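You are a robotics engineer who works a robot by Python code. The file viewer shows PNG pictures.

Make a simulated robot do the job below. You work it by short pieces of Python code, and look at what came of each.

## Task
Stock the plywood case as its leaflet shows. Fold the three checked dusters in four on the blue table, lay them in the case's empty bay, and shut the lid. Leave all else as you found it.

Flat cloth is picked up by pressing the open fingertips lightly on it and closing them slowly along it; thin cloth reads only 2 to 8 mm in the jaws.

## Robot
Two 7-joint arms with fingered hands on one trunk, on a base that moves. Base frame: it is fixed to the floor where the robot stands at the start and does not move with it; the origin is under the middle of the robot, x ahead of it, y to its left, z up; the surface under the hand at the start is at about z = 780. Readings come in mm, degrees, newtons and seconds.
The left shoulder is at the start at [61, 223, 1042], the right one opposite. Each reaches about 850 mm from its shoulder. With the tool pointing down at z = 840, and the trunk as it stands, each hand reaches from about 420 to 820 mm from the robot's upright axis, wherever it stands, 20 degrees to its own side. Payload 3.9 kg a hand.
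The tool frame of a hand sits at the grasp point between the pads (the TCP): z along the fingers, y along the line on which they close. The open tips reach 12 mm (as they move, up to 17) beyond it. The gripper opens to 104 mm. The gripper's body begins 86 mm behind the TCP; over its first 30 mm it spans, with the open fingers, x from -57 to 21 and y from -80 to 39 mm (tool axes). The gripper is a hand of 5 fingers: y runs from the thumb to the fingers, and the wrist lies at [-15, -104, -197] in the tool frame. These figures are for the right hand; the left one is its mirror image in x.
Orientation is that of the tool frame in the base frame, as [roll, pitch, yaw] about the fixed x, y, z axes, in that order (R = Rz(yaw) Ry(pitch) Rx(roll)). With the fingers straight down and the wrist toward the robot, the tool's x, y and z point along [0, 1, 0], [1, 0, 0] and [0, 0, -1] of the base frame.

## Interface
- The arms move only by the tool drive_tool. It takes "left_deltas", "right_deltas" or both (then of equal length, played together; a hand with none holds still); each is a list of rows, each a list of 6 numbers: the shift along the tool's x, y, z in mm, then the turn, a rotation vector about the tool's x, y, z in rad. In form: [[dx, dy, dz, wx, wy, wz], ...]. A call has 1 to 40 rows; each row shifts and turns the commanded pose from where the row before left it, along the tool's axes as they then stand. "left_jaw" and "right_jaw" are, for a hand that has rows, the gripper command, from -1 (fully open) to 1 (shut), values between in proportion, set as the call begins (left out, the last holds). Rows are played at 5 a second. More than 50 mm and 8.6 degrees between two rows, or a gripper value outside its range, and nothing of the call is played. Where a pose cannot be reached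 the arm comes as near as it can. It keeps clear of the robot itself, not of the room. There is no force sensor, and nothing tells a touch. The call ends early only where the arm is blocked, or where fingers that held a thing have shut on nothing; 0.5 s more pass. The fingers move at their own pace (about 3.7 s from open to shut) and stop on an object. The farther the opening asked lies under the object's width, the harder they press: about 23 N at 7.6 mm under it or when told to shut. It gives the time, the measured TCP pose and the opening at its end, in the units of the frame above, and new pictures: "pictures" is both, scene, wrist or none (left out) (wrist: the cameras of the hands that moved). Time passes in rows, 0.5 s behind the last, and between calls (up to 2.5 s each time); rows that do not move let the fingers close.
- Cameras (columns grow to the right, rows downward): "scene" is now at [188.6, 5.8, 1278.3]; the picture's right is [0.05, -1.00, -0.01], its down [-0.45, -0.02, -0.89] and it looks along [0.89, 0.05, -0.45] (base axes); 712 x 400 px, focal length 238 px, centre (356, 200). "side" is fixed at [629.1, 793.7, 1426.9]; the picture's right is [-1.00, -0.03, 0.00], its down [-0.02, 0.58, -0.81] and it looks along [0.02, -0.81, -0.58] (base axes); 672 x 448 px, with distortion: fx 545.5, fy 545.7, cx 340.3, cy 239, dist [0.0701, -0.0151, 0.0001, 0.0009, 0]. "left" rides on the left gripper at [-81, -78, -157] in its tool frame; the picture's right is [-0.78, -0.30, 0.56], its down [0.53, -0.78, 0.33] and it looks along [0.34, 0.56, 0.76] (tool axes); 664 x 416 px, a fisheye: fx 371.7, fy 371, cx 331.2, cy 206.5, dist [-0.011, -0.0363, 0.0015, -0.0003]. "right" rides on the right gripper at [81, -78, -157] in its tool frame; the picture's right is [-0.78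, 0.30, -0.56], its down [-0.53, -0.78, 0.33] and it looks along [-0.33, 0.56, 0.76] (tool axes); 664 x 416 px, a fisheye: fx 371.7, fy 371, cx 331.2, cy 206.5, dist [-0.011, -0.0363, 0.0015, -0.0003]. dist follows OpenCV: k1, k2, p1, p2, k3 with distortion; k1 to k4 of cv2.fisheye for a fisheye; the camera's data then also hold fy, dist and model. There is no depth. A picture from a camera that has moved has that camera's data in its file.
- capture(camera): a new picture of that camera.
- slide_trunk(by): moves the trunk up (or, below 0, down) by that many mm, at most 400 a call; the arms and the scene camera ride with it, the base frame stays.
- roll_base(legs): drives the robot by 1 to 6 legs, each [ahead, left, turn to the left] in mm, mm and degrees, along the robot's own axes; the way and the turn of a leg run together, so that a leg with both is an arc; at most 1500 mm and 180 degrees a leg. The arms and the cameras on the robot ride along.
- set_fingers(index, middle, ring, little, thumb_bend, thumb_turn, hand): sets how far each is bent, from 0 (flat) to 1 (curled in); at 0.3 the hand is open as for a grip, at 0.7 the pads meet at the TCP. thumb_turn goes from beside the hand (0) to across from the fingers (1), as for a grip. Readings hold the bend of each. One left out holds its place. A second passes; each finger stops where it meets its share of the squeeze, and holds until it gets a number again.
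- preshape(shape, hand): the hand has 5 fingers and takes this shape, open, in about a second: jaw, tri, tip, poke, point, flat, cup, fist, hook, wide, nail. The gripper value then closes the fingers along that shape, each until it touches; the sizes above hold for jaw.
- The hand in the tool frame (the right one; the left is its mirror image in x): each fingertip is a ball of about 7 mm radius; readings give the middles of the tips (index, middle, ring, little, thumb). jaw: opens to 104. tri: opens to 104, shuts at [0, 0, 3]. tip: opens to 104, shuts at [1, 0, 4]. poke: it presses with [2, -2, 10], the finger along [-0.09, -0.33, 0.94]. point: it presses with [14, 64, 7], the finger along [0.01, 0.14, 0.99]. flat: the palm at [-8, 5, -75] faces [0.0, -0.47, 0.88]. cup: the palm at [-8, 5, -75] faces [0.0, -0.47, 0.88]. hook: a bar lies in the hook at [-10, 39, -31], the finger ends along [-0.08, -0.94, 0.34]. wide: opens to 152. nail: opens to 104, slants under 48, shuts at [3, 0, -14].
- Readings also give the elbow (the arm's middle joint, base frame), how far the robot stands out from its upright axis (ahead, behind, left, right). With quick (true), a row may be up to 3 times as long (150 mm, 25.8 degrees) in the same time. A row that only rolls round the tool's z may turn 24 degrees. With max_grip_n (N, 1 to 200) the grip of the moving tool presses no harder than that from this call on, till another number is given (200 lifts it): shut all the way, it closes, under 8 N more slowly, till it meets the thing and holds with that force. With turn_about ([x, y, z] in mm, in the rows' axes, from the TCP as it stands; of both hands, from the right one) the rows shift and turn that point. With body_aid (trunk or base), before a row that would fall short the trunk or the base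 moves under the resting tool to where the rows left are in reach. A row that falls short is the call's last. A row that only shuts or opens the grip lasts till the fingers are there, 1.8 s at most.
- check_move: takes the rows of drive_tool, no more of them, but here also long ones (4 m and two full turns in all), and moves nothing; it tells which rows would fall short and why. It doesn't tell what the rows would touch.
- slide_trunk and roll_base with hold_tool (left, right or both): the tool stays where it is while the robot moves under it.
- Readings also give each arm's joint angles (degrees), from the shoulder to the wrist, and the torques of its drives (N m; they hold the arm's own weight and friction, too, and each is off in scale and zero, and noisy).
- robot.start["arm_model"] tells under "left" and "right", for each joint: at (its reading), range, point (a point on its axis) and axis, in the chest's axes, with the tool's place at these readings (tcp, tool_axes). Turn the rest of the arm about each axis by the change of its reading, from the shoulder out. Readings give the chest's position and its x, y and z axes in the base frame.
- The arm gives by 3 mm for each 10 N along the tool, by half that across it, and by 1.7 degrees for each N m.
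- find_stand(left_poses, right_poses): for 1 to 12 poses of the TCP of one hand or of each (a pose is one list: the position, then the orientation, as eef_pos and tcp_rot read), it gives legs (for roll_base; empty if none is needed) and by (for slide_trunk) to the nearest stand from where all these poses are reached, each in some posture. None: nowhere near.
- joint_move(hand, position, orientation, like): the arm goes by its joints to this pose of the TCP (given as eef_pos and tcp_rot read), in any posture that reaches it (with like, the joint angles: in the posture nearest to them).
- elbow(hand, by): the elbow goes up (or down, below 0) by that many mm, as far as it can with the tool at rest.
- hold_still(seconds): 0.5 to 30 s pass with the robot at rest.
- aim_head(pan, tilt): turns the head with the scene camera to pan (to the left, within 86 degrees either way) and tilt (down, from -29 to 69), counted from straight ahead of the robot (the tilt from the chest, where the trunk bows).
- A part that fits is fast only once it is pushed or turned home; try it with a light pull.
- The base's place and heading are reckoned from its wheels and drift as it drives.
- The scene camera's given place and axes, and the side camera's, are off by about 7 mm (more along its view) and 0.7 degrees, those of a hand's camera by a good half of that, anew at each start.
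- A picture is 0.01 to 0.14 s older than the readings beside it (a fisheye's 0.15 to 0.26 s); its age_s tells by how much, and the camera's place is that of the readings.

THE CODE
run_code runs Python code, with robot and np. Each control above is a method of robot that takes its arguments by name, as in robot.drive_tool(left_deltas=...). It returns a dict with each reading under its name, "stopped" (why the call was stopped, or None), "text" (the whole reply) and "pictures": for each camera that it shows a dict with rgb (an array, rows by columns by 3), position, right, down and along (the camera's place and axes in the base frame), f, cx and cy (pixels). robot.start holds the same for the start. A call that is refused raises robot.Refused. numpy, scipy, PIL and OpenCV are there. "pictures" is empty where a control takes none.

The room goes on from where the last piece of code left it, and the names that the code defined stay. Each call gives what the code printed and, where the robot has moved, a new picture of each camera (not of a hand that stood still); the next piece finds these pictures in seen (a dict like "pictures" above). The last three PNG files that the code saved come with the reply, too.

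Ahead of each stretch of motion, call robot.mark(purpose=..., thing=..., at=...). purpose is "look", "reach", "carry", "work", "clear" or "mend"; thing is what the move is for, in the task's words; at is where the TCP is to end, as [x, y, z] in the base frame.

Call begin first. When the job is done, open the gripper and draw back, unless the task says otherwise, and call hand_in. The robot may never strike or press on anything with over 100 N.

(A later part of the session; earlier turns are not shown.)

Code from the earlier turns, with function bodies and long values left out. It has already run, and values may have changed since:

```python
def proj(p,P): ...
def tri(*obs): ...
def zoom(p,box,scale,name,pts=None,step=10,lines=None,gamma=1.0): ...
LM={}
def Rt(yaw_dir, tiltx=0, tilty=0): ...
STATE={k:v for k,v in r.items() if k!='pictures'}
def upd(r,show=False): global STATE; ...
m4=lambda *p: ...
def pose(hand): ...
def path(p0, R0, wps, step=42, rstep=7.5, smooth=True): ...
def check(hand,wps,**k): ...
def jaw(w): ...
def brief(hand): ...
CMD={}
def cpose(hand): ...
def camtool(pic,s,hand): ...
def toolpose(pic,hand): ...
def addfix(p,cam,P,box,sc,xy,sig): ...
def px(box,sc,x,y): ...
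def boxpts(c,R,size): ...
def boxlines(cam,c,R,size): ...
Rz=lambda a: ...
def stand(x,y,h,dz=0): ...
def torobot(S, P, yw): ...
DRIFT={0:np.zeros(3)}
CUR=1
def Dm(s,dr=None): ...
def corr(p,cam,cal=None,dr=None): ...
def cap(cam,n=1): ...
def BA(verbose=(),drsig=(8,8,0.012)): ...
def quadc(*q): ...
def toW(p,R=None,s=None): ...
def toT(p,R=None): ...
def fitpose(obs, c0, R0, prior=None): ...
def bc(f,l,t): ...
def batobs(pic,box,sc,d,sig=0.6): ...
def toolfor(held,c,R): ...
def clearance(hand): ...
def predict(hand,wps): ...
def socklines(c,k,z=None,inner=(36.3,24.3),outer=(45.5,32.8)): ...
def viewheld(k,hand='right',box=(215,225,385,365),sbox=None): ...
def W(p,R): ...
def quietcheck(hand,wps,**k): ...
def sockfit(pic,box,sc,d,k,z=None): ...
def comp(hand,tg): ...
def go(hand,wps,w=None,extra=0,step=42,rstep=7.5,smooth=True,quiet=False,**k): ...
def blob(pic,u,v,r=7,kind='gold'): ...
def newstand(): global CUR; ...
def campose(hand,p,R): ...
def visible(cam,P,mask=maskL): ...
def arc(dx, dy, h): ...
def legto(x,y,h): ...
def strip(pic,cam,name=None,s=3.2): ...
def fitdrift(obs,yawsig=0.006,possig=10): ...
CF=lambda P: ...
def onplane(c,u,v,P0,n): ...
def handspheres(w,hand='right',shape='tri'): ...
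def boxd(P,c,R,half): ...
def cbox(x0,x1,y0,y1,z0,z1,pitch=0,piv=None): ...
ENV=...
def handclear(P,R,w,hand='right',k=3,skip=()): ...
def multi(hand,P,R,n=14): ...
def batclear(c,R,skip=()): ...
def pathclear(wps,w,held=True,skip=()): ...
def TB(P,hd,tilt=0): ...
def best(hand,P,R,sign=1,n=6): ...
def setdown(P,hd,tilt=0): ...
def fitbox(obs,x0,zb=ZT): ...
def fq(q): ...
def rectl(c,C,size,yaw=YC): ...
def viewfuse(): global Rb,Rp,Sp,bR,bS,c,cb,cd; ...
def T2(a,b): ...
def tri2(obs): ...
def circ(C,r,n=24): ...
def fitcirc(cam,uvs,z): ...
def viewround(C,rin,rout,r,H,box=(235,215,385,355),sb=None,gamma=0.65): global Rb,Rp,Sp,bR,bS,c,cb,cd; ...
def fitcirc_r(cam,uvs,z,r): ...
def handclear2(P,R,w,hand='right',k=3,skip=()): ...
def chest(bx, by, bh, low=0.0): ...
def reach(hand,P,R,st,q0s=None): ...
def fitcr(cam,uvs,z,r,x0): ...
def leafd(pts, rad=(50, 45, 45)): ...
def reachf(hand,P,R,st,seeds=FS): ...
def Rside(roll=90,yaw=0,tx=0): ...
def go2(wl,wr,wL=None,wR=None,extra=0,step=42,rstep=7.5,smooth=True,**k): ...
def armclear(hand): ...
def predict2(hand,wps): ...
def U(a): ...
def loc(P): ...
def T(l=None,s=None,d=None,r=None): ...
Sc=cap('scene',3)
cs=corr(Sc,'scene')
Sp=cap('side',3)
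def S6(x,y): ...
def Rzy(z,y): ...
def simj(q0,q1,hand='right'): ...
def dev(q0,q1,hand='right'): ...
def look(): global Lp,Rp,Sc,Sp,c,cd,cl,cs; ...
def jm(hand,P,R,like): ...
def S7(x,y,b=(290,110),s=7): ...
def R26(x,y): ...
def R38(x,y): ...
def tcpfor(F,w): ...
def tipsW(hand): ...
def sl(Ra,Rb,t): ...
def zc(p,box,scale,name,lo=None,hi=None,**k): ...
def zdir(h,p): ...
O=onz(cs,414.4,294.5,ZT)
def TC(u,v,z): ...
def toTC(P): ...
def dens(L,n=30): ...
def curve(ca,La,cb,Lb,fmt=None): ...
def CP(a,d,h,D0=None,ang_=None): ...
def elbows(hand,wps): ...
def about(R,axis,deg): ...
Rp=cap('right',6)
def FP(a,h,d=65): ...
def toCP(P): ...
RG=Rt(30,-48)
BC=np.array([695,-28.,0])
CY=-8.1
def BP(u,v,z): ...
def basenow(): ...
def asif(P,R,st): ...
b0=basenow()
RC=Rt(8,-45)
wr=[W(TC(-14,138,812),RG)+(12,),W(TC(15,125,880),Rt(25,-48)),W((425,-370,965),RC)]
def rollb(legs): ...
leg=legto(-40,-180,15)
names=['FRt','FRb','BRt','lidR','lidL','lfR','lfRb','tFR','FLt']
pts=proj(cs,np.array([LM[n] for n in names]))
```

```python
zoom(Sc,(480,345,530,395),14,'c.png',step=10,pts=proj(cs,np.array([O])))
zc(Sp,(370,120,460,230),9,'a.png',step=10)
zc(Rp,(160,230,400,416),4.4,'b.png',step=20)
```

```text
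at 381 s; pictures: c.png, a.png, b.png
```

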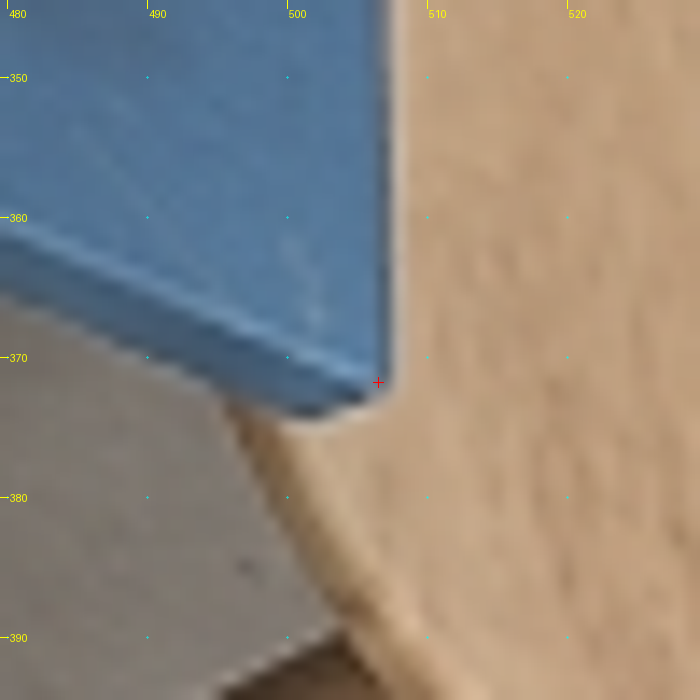

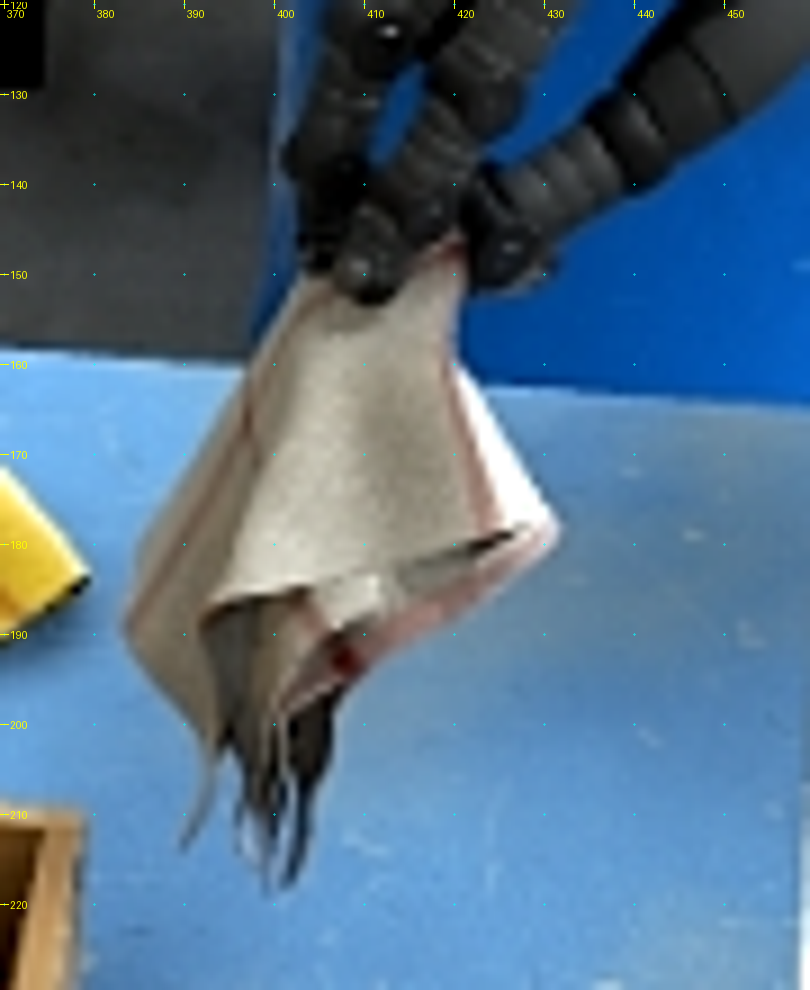

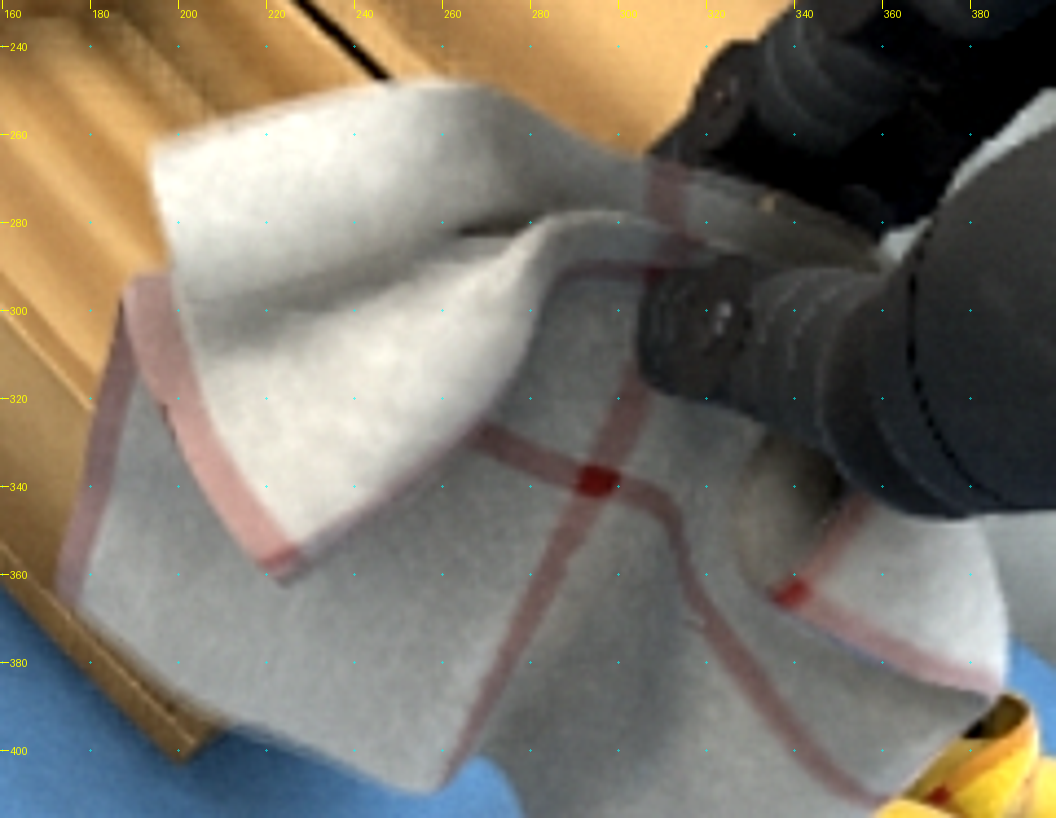

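```python
fitdrift([(Sc,O,np.array([507.3,372.6])),(Sc,LM['lfR'],np.array([328,152.5])),(Sc,LM['lfRb'],np.array([306.3,274.2]))])
look(); CMD.clear()
VB=U(CY+90); R0b=Rt(20,-48)
def RBay(t): return about(R0b,VB,t)
wr=[W(BP(-60,-20,985),RBay(10)),W(BP(45,0,965),RBay(20)),W(BP(58,0,918),RBay(22))+(20,),W(BP(25,0,876),RBay(24))+(20,),W(BP(-8,0,838),RBay(26))+(20,)]
print(quietcheck('right',wr,step=32)); predict2('right',wr)
for x in wr+[W(BP(-30,0,811),RBay(27))]: print(toW(x[0]).round(),handclear(*toW(x[0],x[1]),5,hand='right',k=3,skip=('table','yellow')))
```

```text
drift [-5.2 39.2] 2.67 res px [ 0.2 -0.2  0.1  0.4 -0.4 -0.1]
every row is in reach
right ok True arm-leaf 94 margin 29 hand ('leaf', 22.1) q [ 70.  12. -73.  55.  15. -38.  72.]
[633. -39. 985.] [('leaf', 16.7), ('front', 137.0), ('right', 152.7)]
[740. -34. 965.] [('lidT', 80.3), ('lidR', 85.8), ('lidP', 90.9)]
[752. -36. 918.] [('lidR', 66.1), ('lidP', 70.8), ('lidB', 73.9)]
[720. -32. 876.] [('back', 67.7), ('floor', 68.3), ('lidB', 74.8)]
[687. -27. 838.] [('floor', 30.5), ('front', 53.3), ('right', 58.4)]
[665. -24. 811.] [('floor', 3.7), ('front', 19.8), ('right', 39.9)]
at 382 s; pictures: scene, side
```

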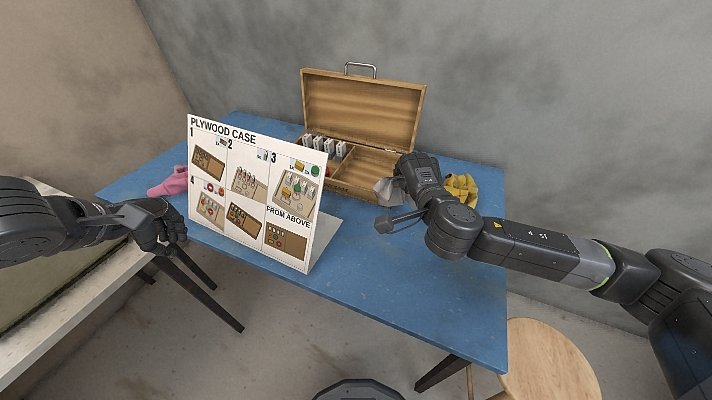

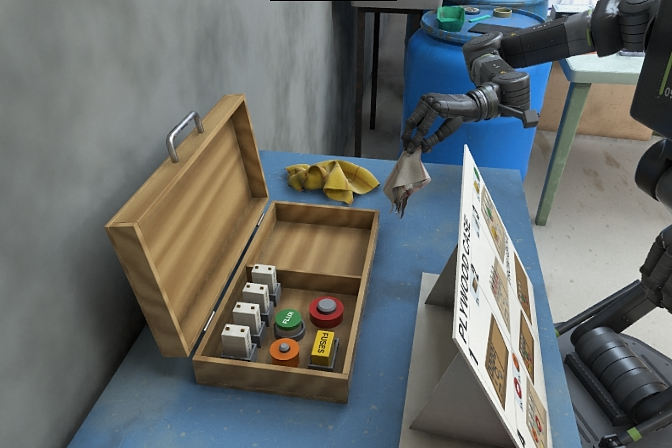

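```python
def minclear(hand,wps,w=5,skip=('table','yellow','floor')):
    out={}
    for p,R in path(*cpose(hand),wps,step=15):
        for n,d in handclear(*toW(p,R),w,hand=hand,k=30,skip=skip): out[n]=min(out.get(n,1e9),d)
    return sorted(out.items(),key=lambda a:a[1])[:5]
wr=[W(BP(-40,-70,985),RBay(10)),W(BP(50,-15,968),RBay(20)),W(BP(58,-5,918),RBay(22))+(20,),W(BP(25,-5,876),RBay(24))+(20,),W(BP(-6,-5,840),RBay(26))+(20,)]
print(quietcheck('right',wr,step=32),minclear('right',wr+[W(BP(-30,-5,811),RBay(27))]))
if minclear('right',wr)[0][1]>30:
    robot.mark(purpose="carry",thing="folded white duster into the empty bay",at=list(toT(BP(-30,-5,811),RC)[0].round()))
    r=go('right',wr,extra=2,step=32)
    look()
    zc(Sp,(260,120,420,300),6,'a.png',step=20)
    zc(Rp,(100,130,460,416),3,'b.png',step=20)
```

```text
every row is in reach [('front', 19.8), ('right', 38.2), ('leaf', 64.4), ('lidR', 67.2), ('back', 67.8)]
right t 386.4 W [687.5 -32.4 840.7] [155.1, -12.1, 105.0] w 0.0 rows 18 err [-0.8 -0.3  0.7] [-0.2  0.2 -0. ] q [ 70  14 -73  57  15 -38  72]
at 386 s; pictures: scene, right, side, a.png, b.png
```

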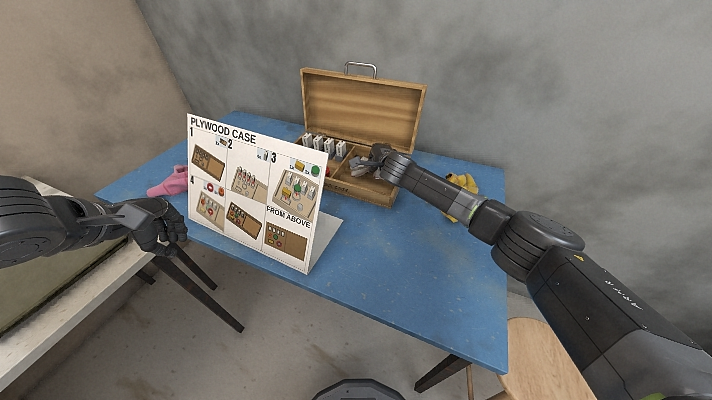

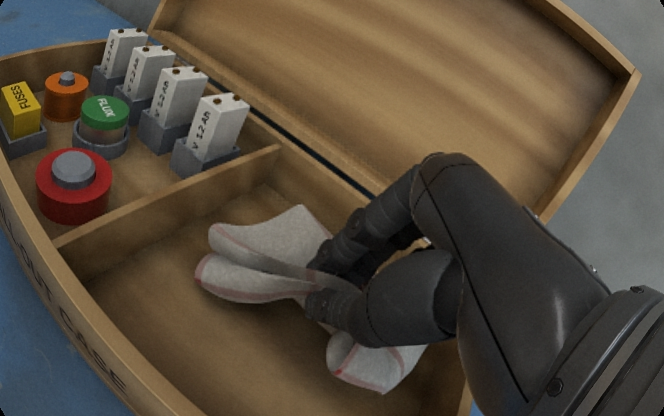

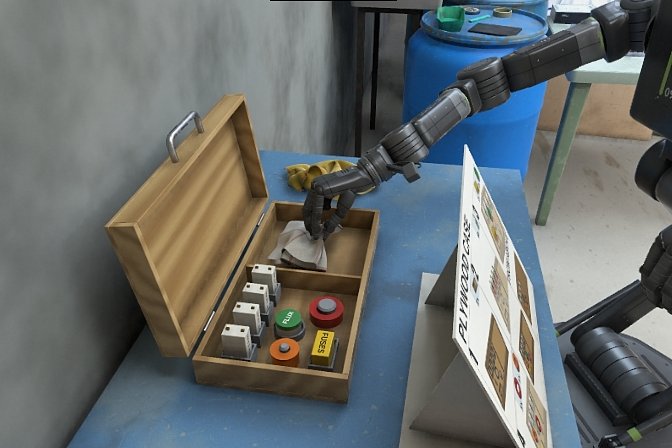

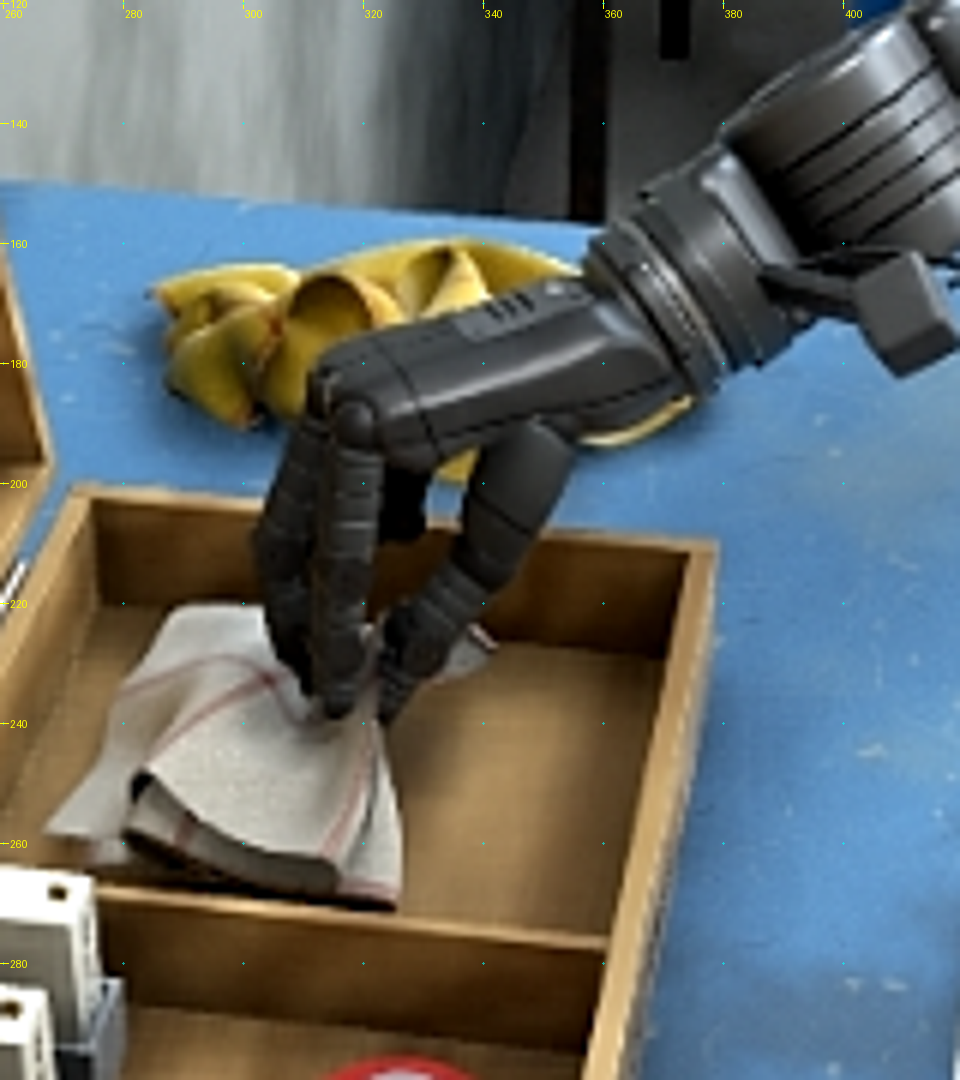

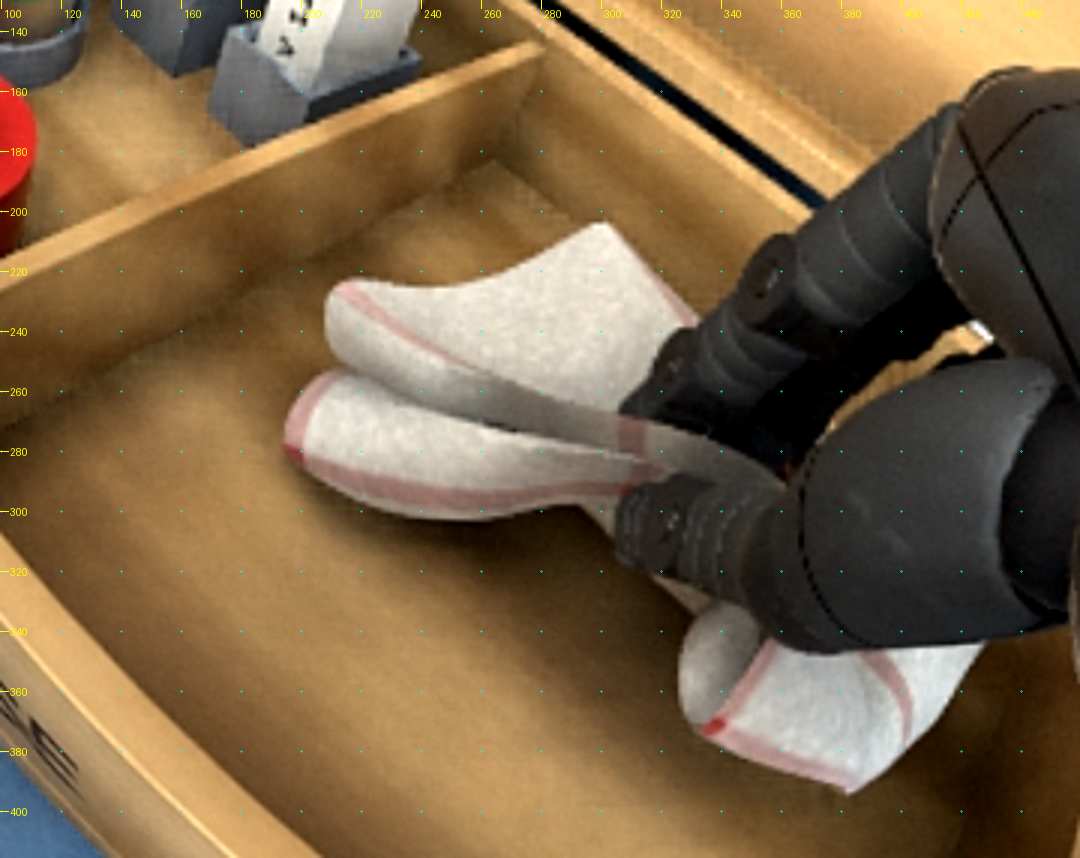

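```python
wr=[W(BP(-28,-5,826),RBay(29)),W(BP(-42,-5,812),RBay(31))]
print(quietcheck('right',wr),minclear('right',wr),handclear(BP(-46,-5,815),RBay(31),18,hand='right',k=3,skip=('table','yellow')))
r=go('right',wr,extra=2,step=12)
look()
zc(Sp,(250,170,400,300),6.5,'a.png',step=20)
zc(Rp,(100,130,460,416),3,'b.png',step=20)
```

```text
every row is in reach [('front', 17.8), ('right', 39.1), ('leaf', 74.1), ('div', 87.1), ('back', 91.3)] [('floor', 6.1), ('front', 13.4), ('right', 40.3)]
right t 387.6 W [652.5 -27.3 814.2] [159.9, -14.2, 103.8] w 0.0 rows 6 err [-0.2 -0.2  2.2] [-0.   0.1  0.1] q [ 67  15 -72  63  17 -43  73]
at 388 s; pictures: scene, right, side, a.png, b.png
```

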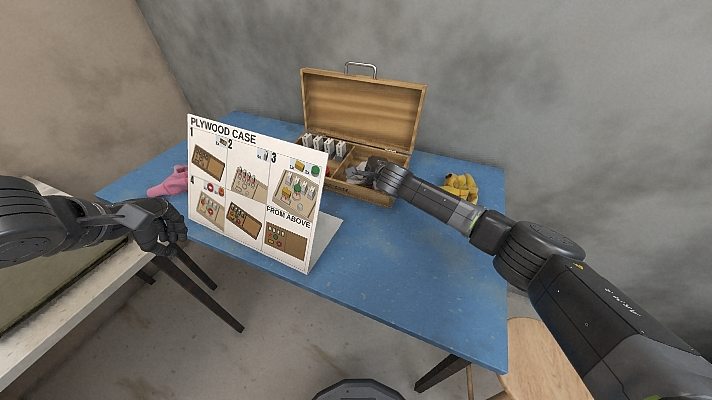

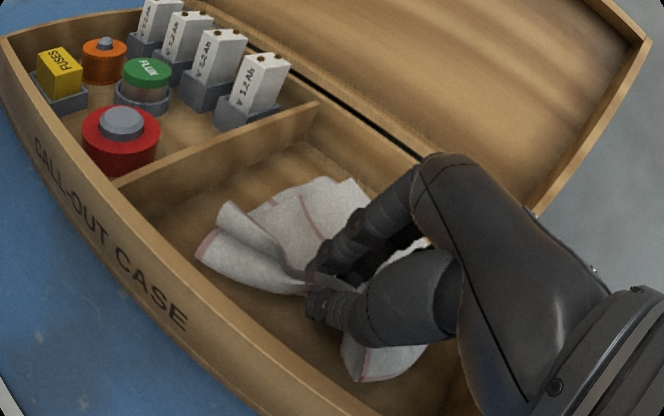

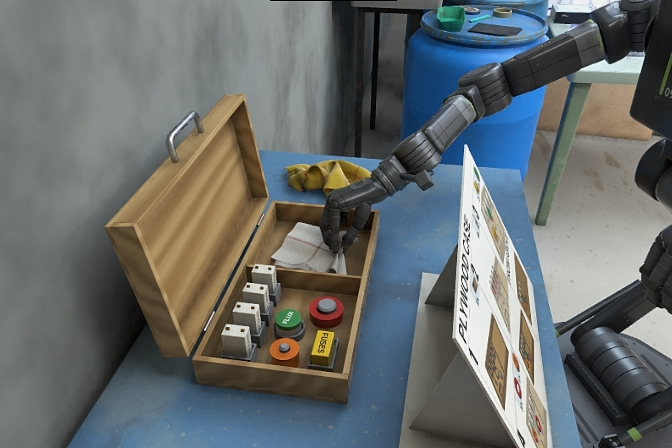

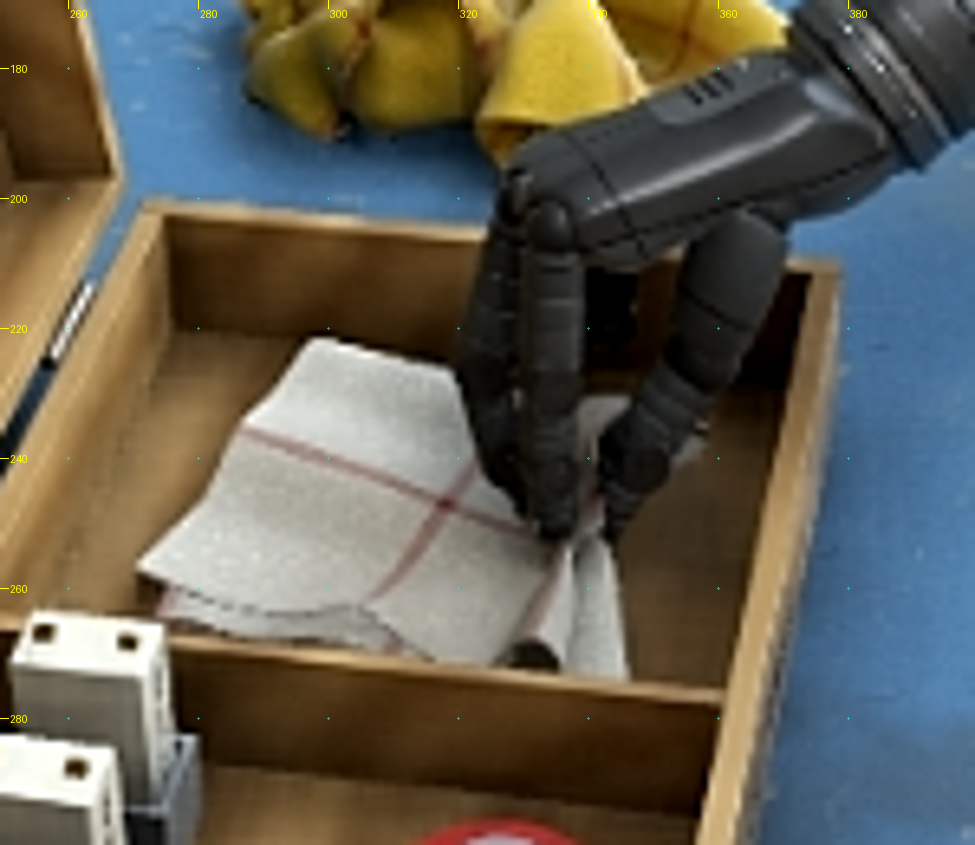

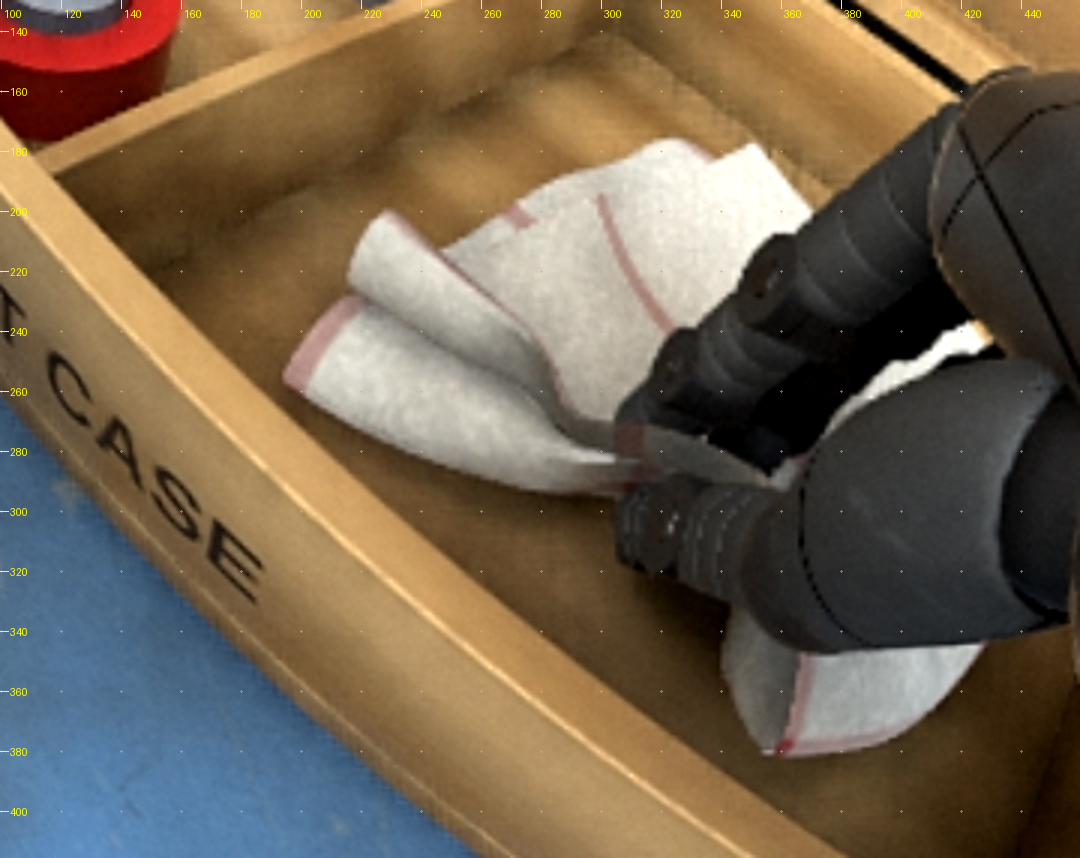

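```python
RY0=Rt(5,-20)
wr=[W(BP(-58,-5,820),RBay(33))+(8,),W(BP(-70,-8,845),RBay(33))+(14,),W(BP(-85,-40,905),RBay(30)),W((575,-215,950),RY0)]
print(quietcheck('right',wr),minclear('right',wr,w=16)); predict2('right',wr)
```

```text
every row is in reach [('front', 5.5), ('leaf', 28.4), ('right', 40.4), ('div', 85.4), ('back', 115.5)]
right ok True arm-leaf 104 margin 33 hand ('front', -0.6) q [ 74.  44. -69. 110.  24. -82.  72.]
at 388 s; pictures: scene, side
```

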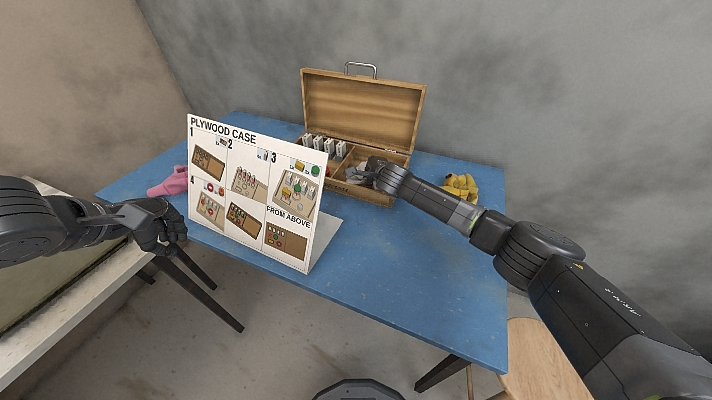

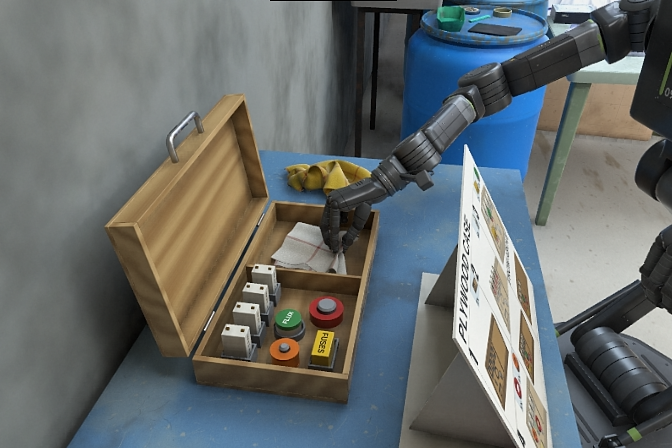

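```python
RY0=Rt(10,-28)
wr=[W(BP(-56,-5,821),RBay(38))+(8,),W(BP(-66,-8,846),RBay(38))+(14,),W(BP(-62,-55,905),RBay(34)),W((585,-190,925),sl(RBay(34),RY0,0.6)),W((535,-265,915),RY0)]
mc=minclear('right',wr,w=16); print(quietcheck('right',wr),mc)
if mc[0][1]>9:
    robot.mark(purpose="clear",thing="folded white duster: let go in the bay",at=list(wr[-1][0].round()))
    r=go('right',[W(BP(-43,-5,815),RBay(34))],w=15,extra=1)
    r=go('right',wr,extra=2,step=34)
    look()
    zc(Sp,(250,140,400,300),6.5,'a.png',step=20)
    zc(Rp,(150,100,480,400),3.2,'b.png',step=20)
```

```text
every row is in reach [('front', 10.4), ('right', 40.4), ('leaf', 45.7), ('div', 85.4), ('back', 113.6)]
right t 388.5 W [651.2 -27.3 815.8] [162.6, -15.2, 103.1] w 16.0 rows 2 err [-0.5 -0.4  0.8] [-0.2 -0.1 -0. ] q [ 69  15 -74  62  22 -43  71]
right t 392.5 W [ 534.4 -265.6  915.3] [151.9, -0.2, 97.3] w 16.6 rows 15 err [-0.6 -0.6  0.3] [-0.1  0.2  0.1] q [ 65  59 -73 124  10 -71  80]
at 393 s; pictures: scene, right, side, a.png, b.png
```

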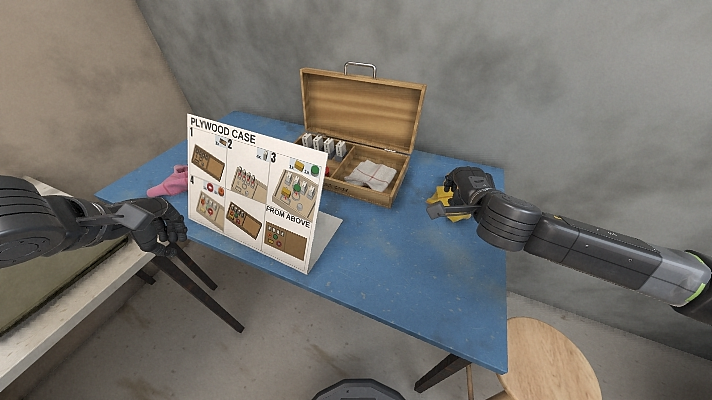

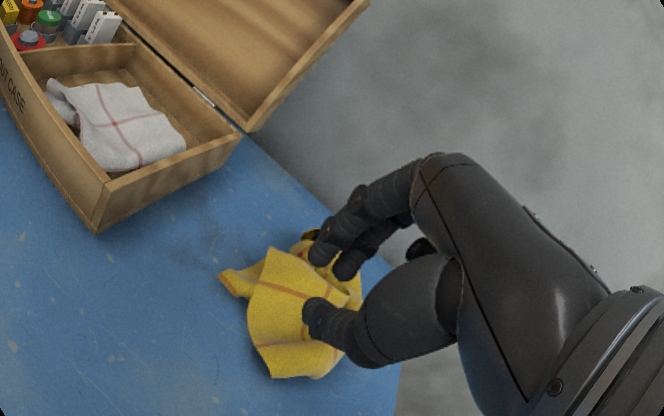

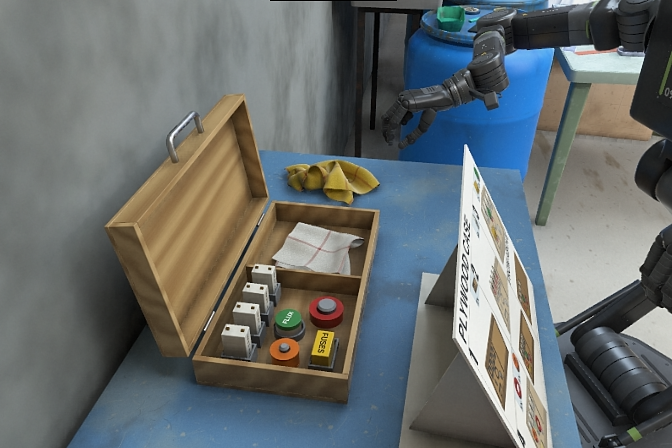

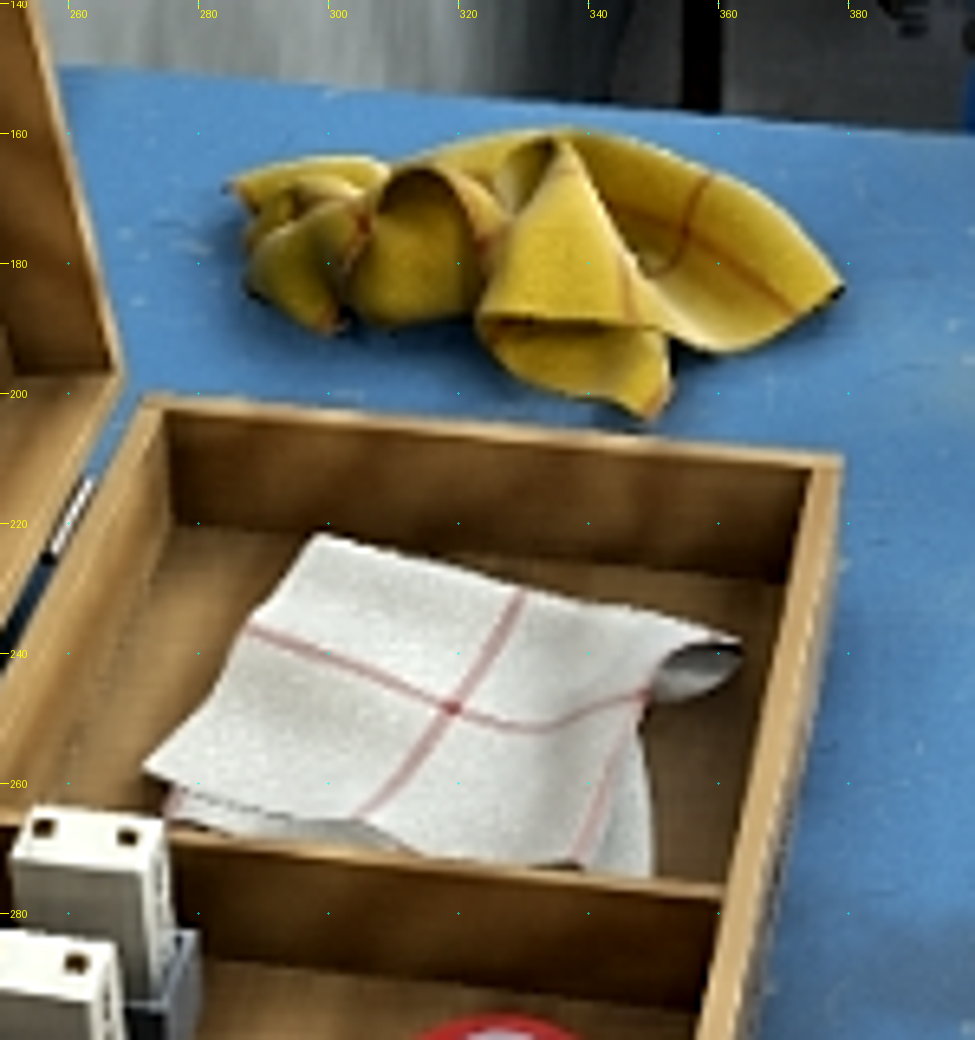

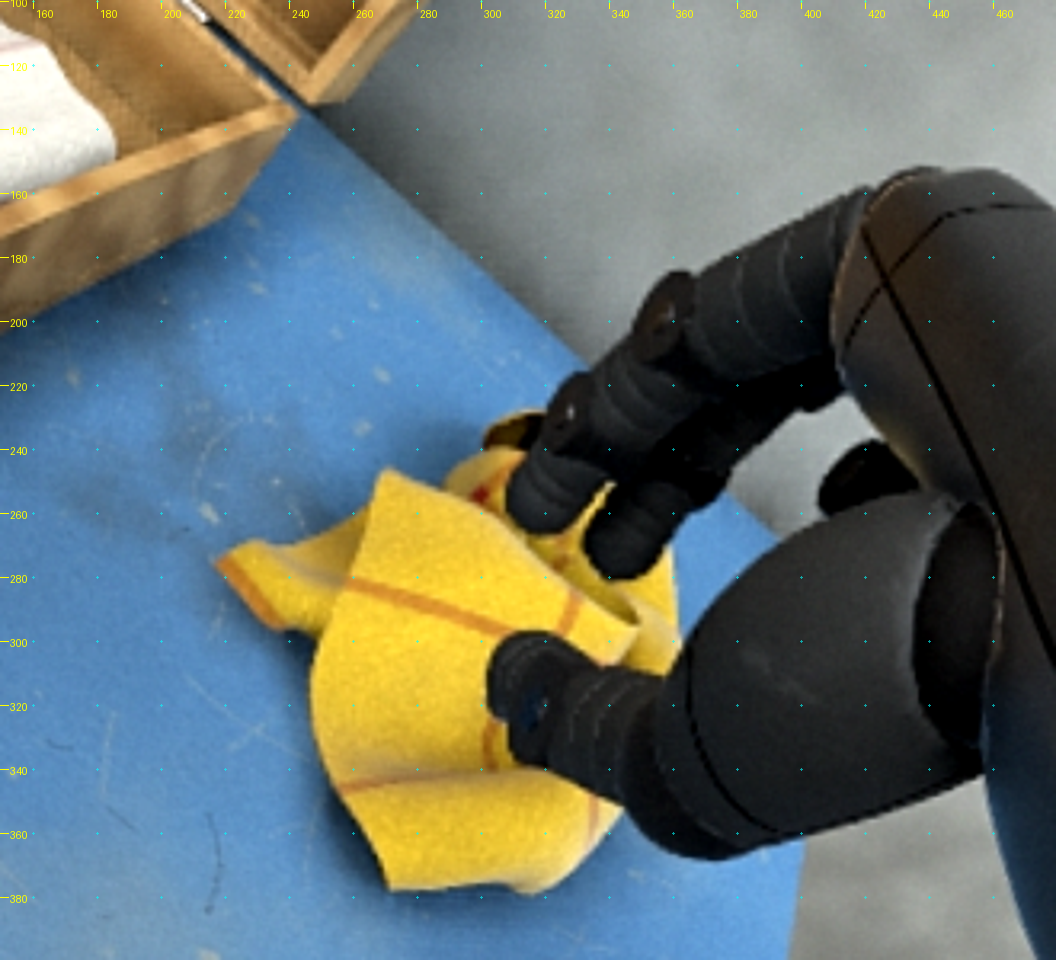

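```python
zc(Rp,(20,50,220,200),5.5,'b.png',step=20)
zc(Sc,(330,140,420,210),11,'a.png',step=10)
```

```text
at 393 s; pictures: b.png, a.png
```

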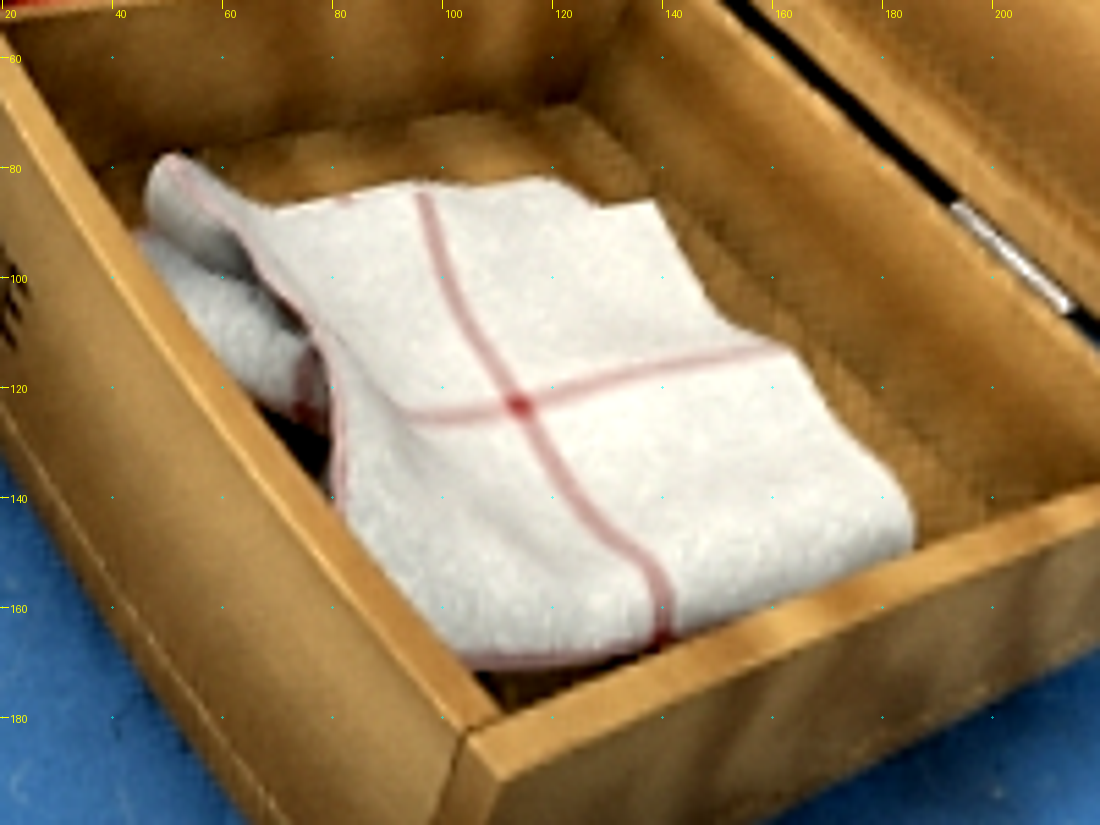

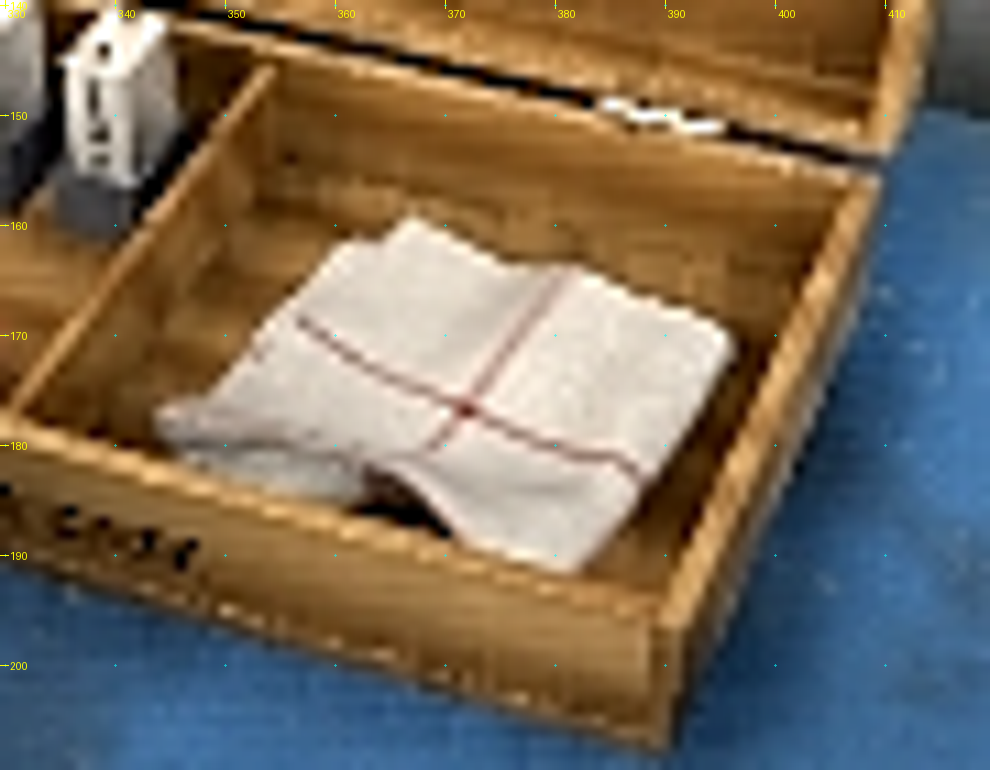

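```python
Rp=cap('right',6); c=corr(Rp,'right'); Sp=cap('side',6); cd=corr(Sp,'side'); Sc=cap('scene',6); cs=corr(Sc,'scene')
zoom(Rp,(200,235,300,325),11,'b.png',step=10)
zoom(Sp,(315,175,370,215),19,'a.png',step=5)
zoom(Sc,(415,180,475,230),17,'c.png',step=5)
```

```text
at 393 s; pictures: b.png, a.png, c.png
```

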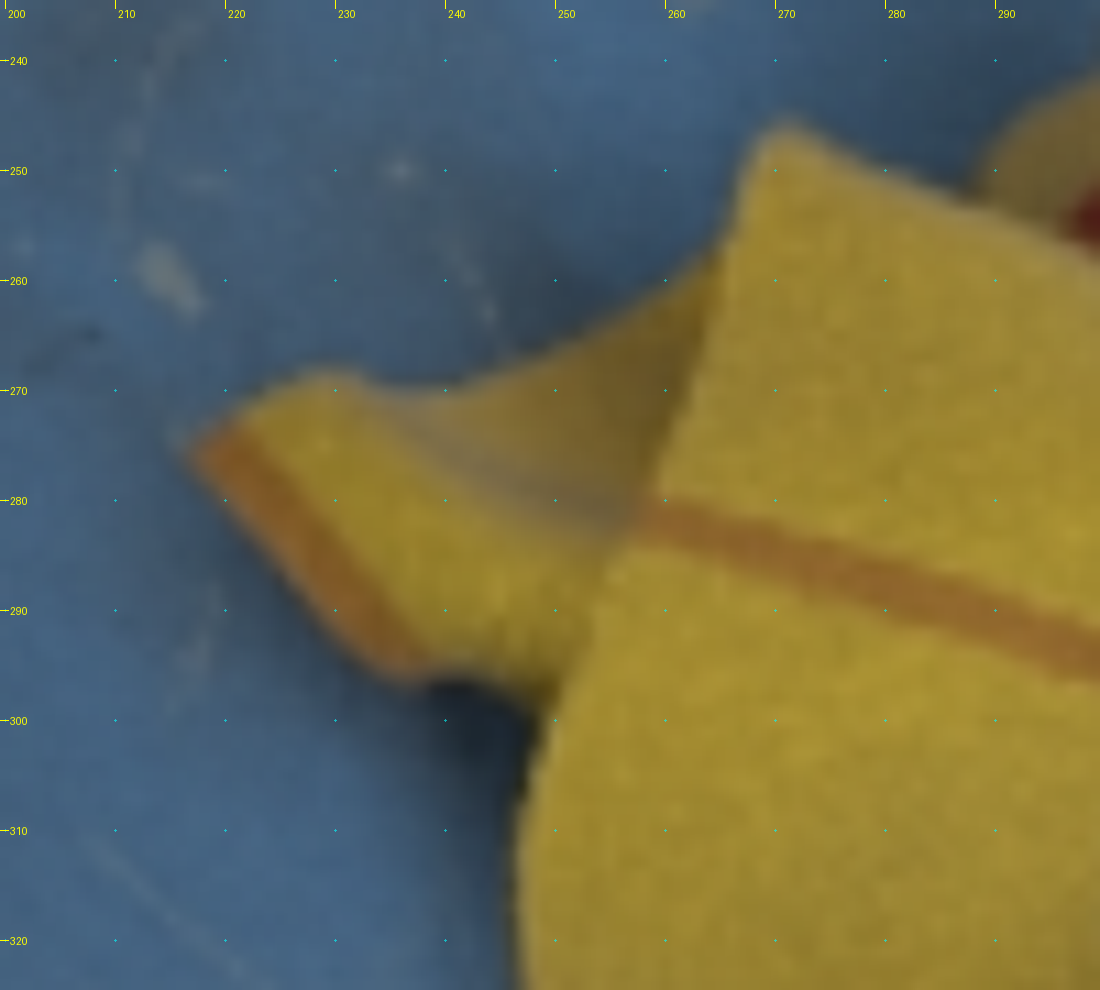

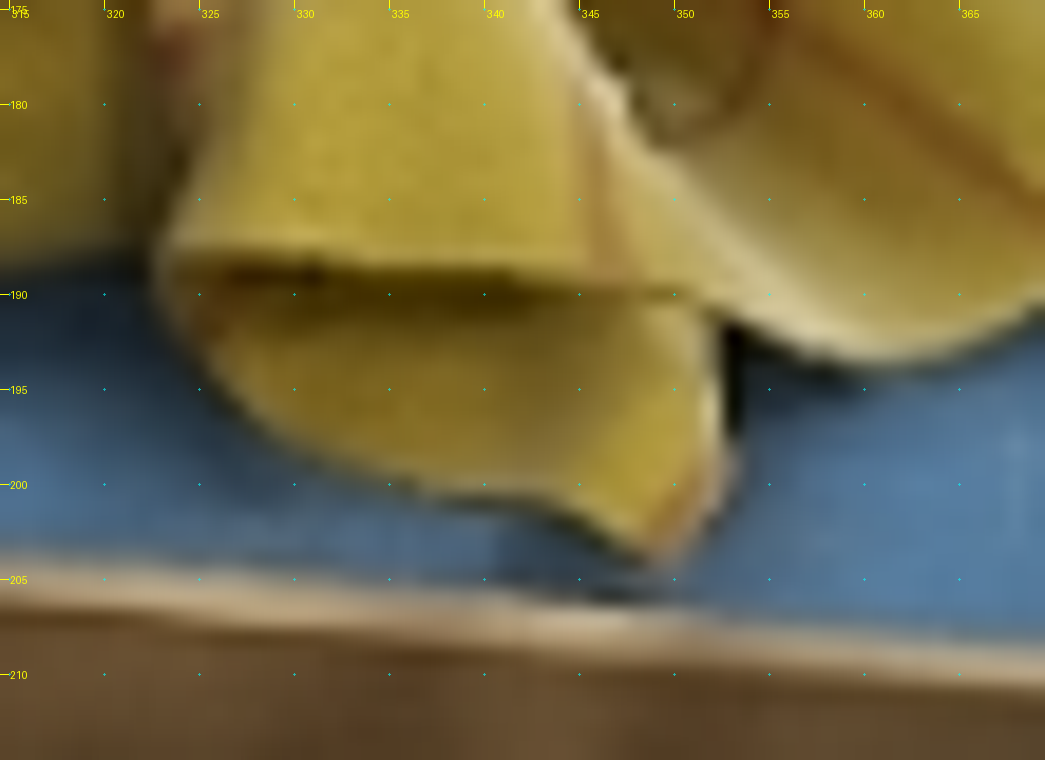

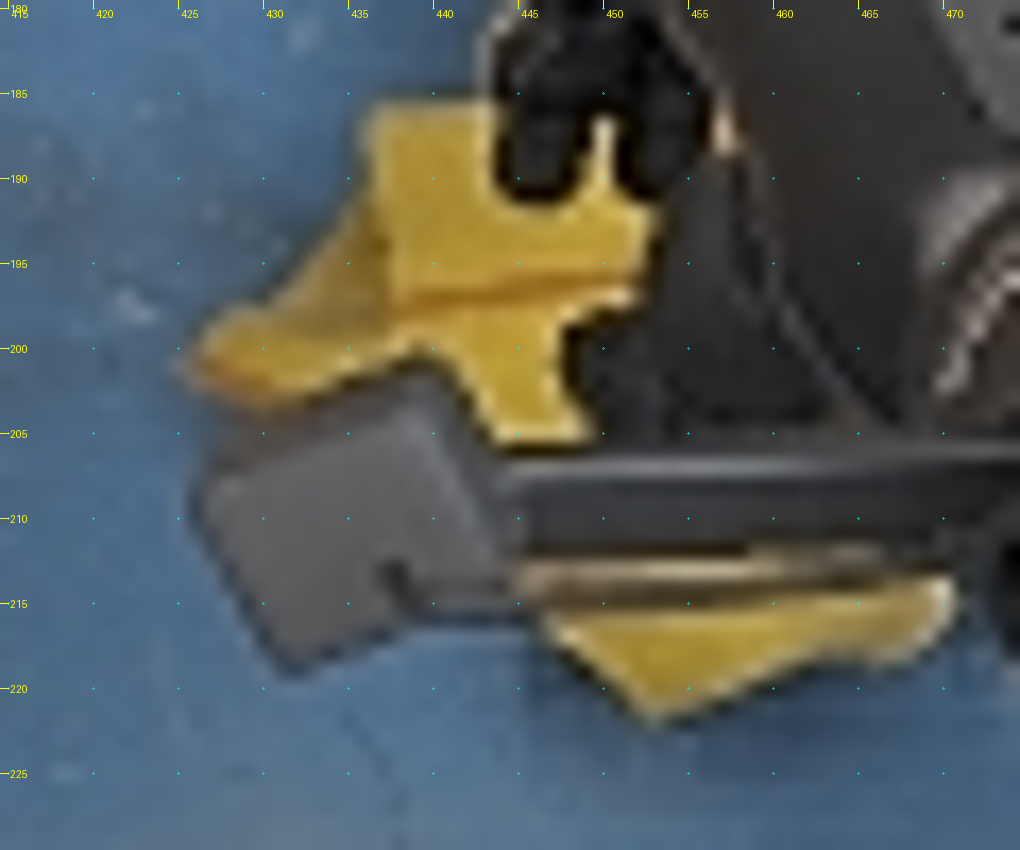

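```python
G={'tip':[(c,216.8,276),(cd,349,204.3),(cs,425.3,201)],'b':[(c,236,296.5),(cd,353,199),(cs,430.5,203.6)],'fold':[(c,270,246),(cd,323,188),(cs,436.3,186)],'line':[(c,258.5,281),(cd,347,189),(cs,437.7,197.5)],'end':[(c,271,377),(cd,379,184),(cs,453,222)]}
for k,v in G.items():
    P,e=tri(*v); print(k,P.round(1),e)
curve(c,[(222,271.5),(229,268.5),(238,270),(250,266),(262,259)],cd,[(349,204.3),(346,202.5),(343,200.8),(337,200),(330,198),(326,194.5),(323,189)])
curve(c,[(252,296),(247,312),(250,335),(258,348)],cd,[(347,189.5),(352,191),(358,193),(364,193.5),(371,190),(379,184)]);
```

```text
tip [ 630.8 -224.8  781.8] [[0.8, -1.7], [0.2, 0.3], [0.1, 0.4]]
b [ 622.2 -245.2  783.3] [[-3.2, -4.2], [0.2, 0.2], [1.5, 0.6]]
fold [ 688.4 -252.1  804.5] [[0.9, -0.4], [0.5, 0.9], [0.2, -0.3]]
line [ 636.3 -257.8  801.7] [[0.4, -0.4], [0.0, 0.0], [-0.0, 0.2]]
end [ 562.3 -306.6  786.6] [[1.2, -0.2], [0.3, 0.4], [-0.0, -0.1]]
(222, 271.5) [347.3 203.3] [ 635.  -226.6  784. ] 0.1
(229, 268.5) [344.1 201.4] [ 642.1 -230.4  786.2] 0.0
(238, 270) [340.1 200.4] [ 651.2 -238.8  783.5] 0.1
(250, 266) [332.4 198.7] [ 668.7 -247.3  782.4] 0.0
(262, 259) [326.3 194.8] [ 682.3 -253.7  788.3] 0.0
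(252, 296) [353.4 191.5] [ 621.9 -260.2  794.3] 0.0
(247, 312) [359.7 193.1] [ 607.7 -263.9  788. ] 0.1
(250, 335) [367.6 191.7] [ 589.8 -275.7  785. ] 0.0
(258, 348) [367.4 191.8] [ 589.7 -289.6  776.5] 0.0
at 393 s; pictures: none, as the robot has not moved
```

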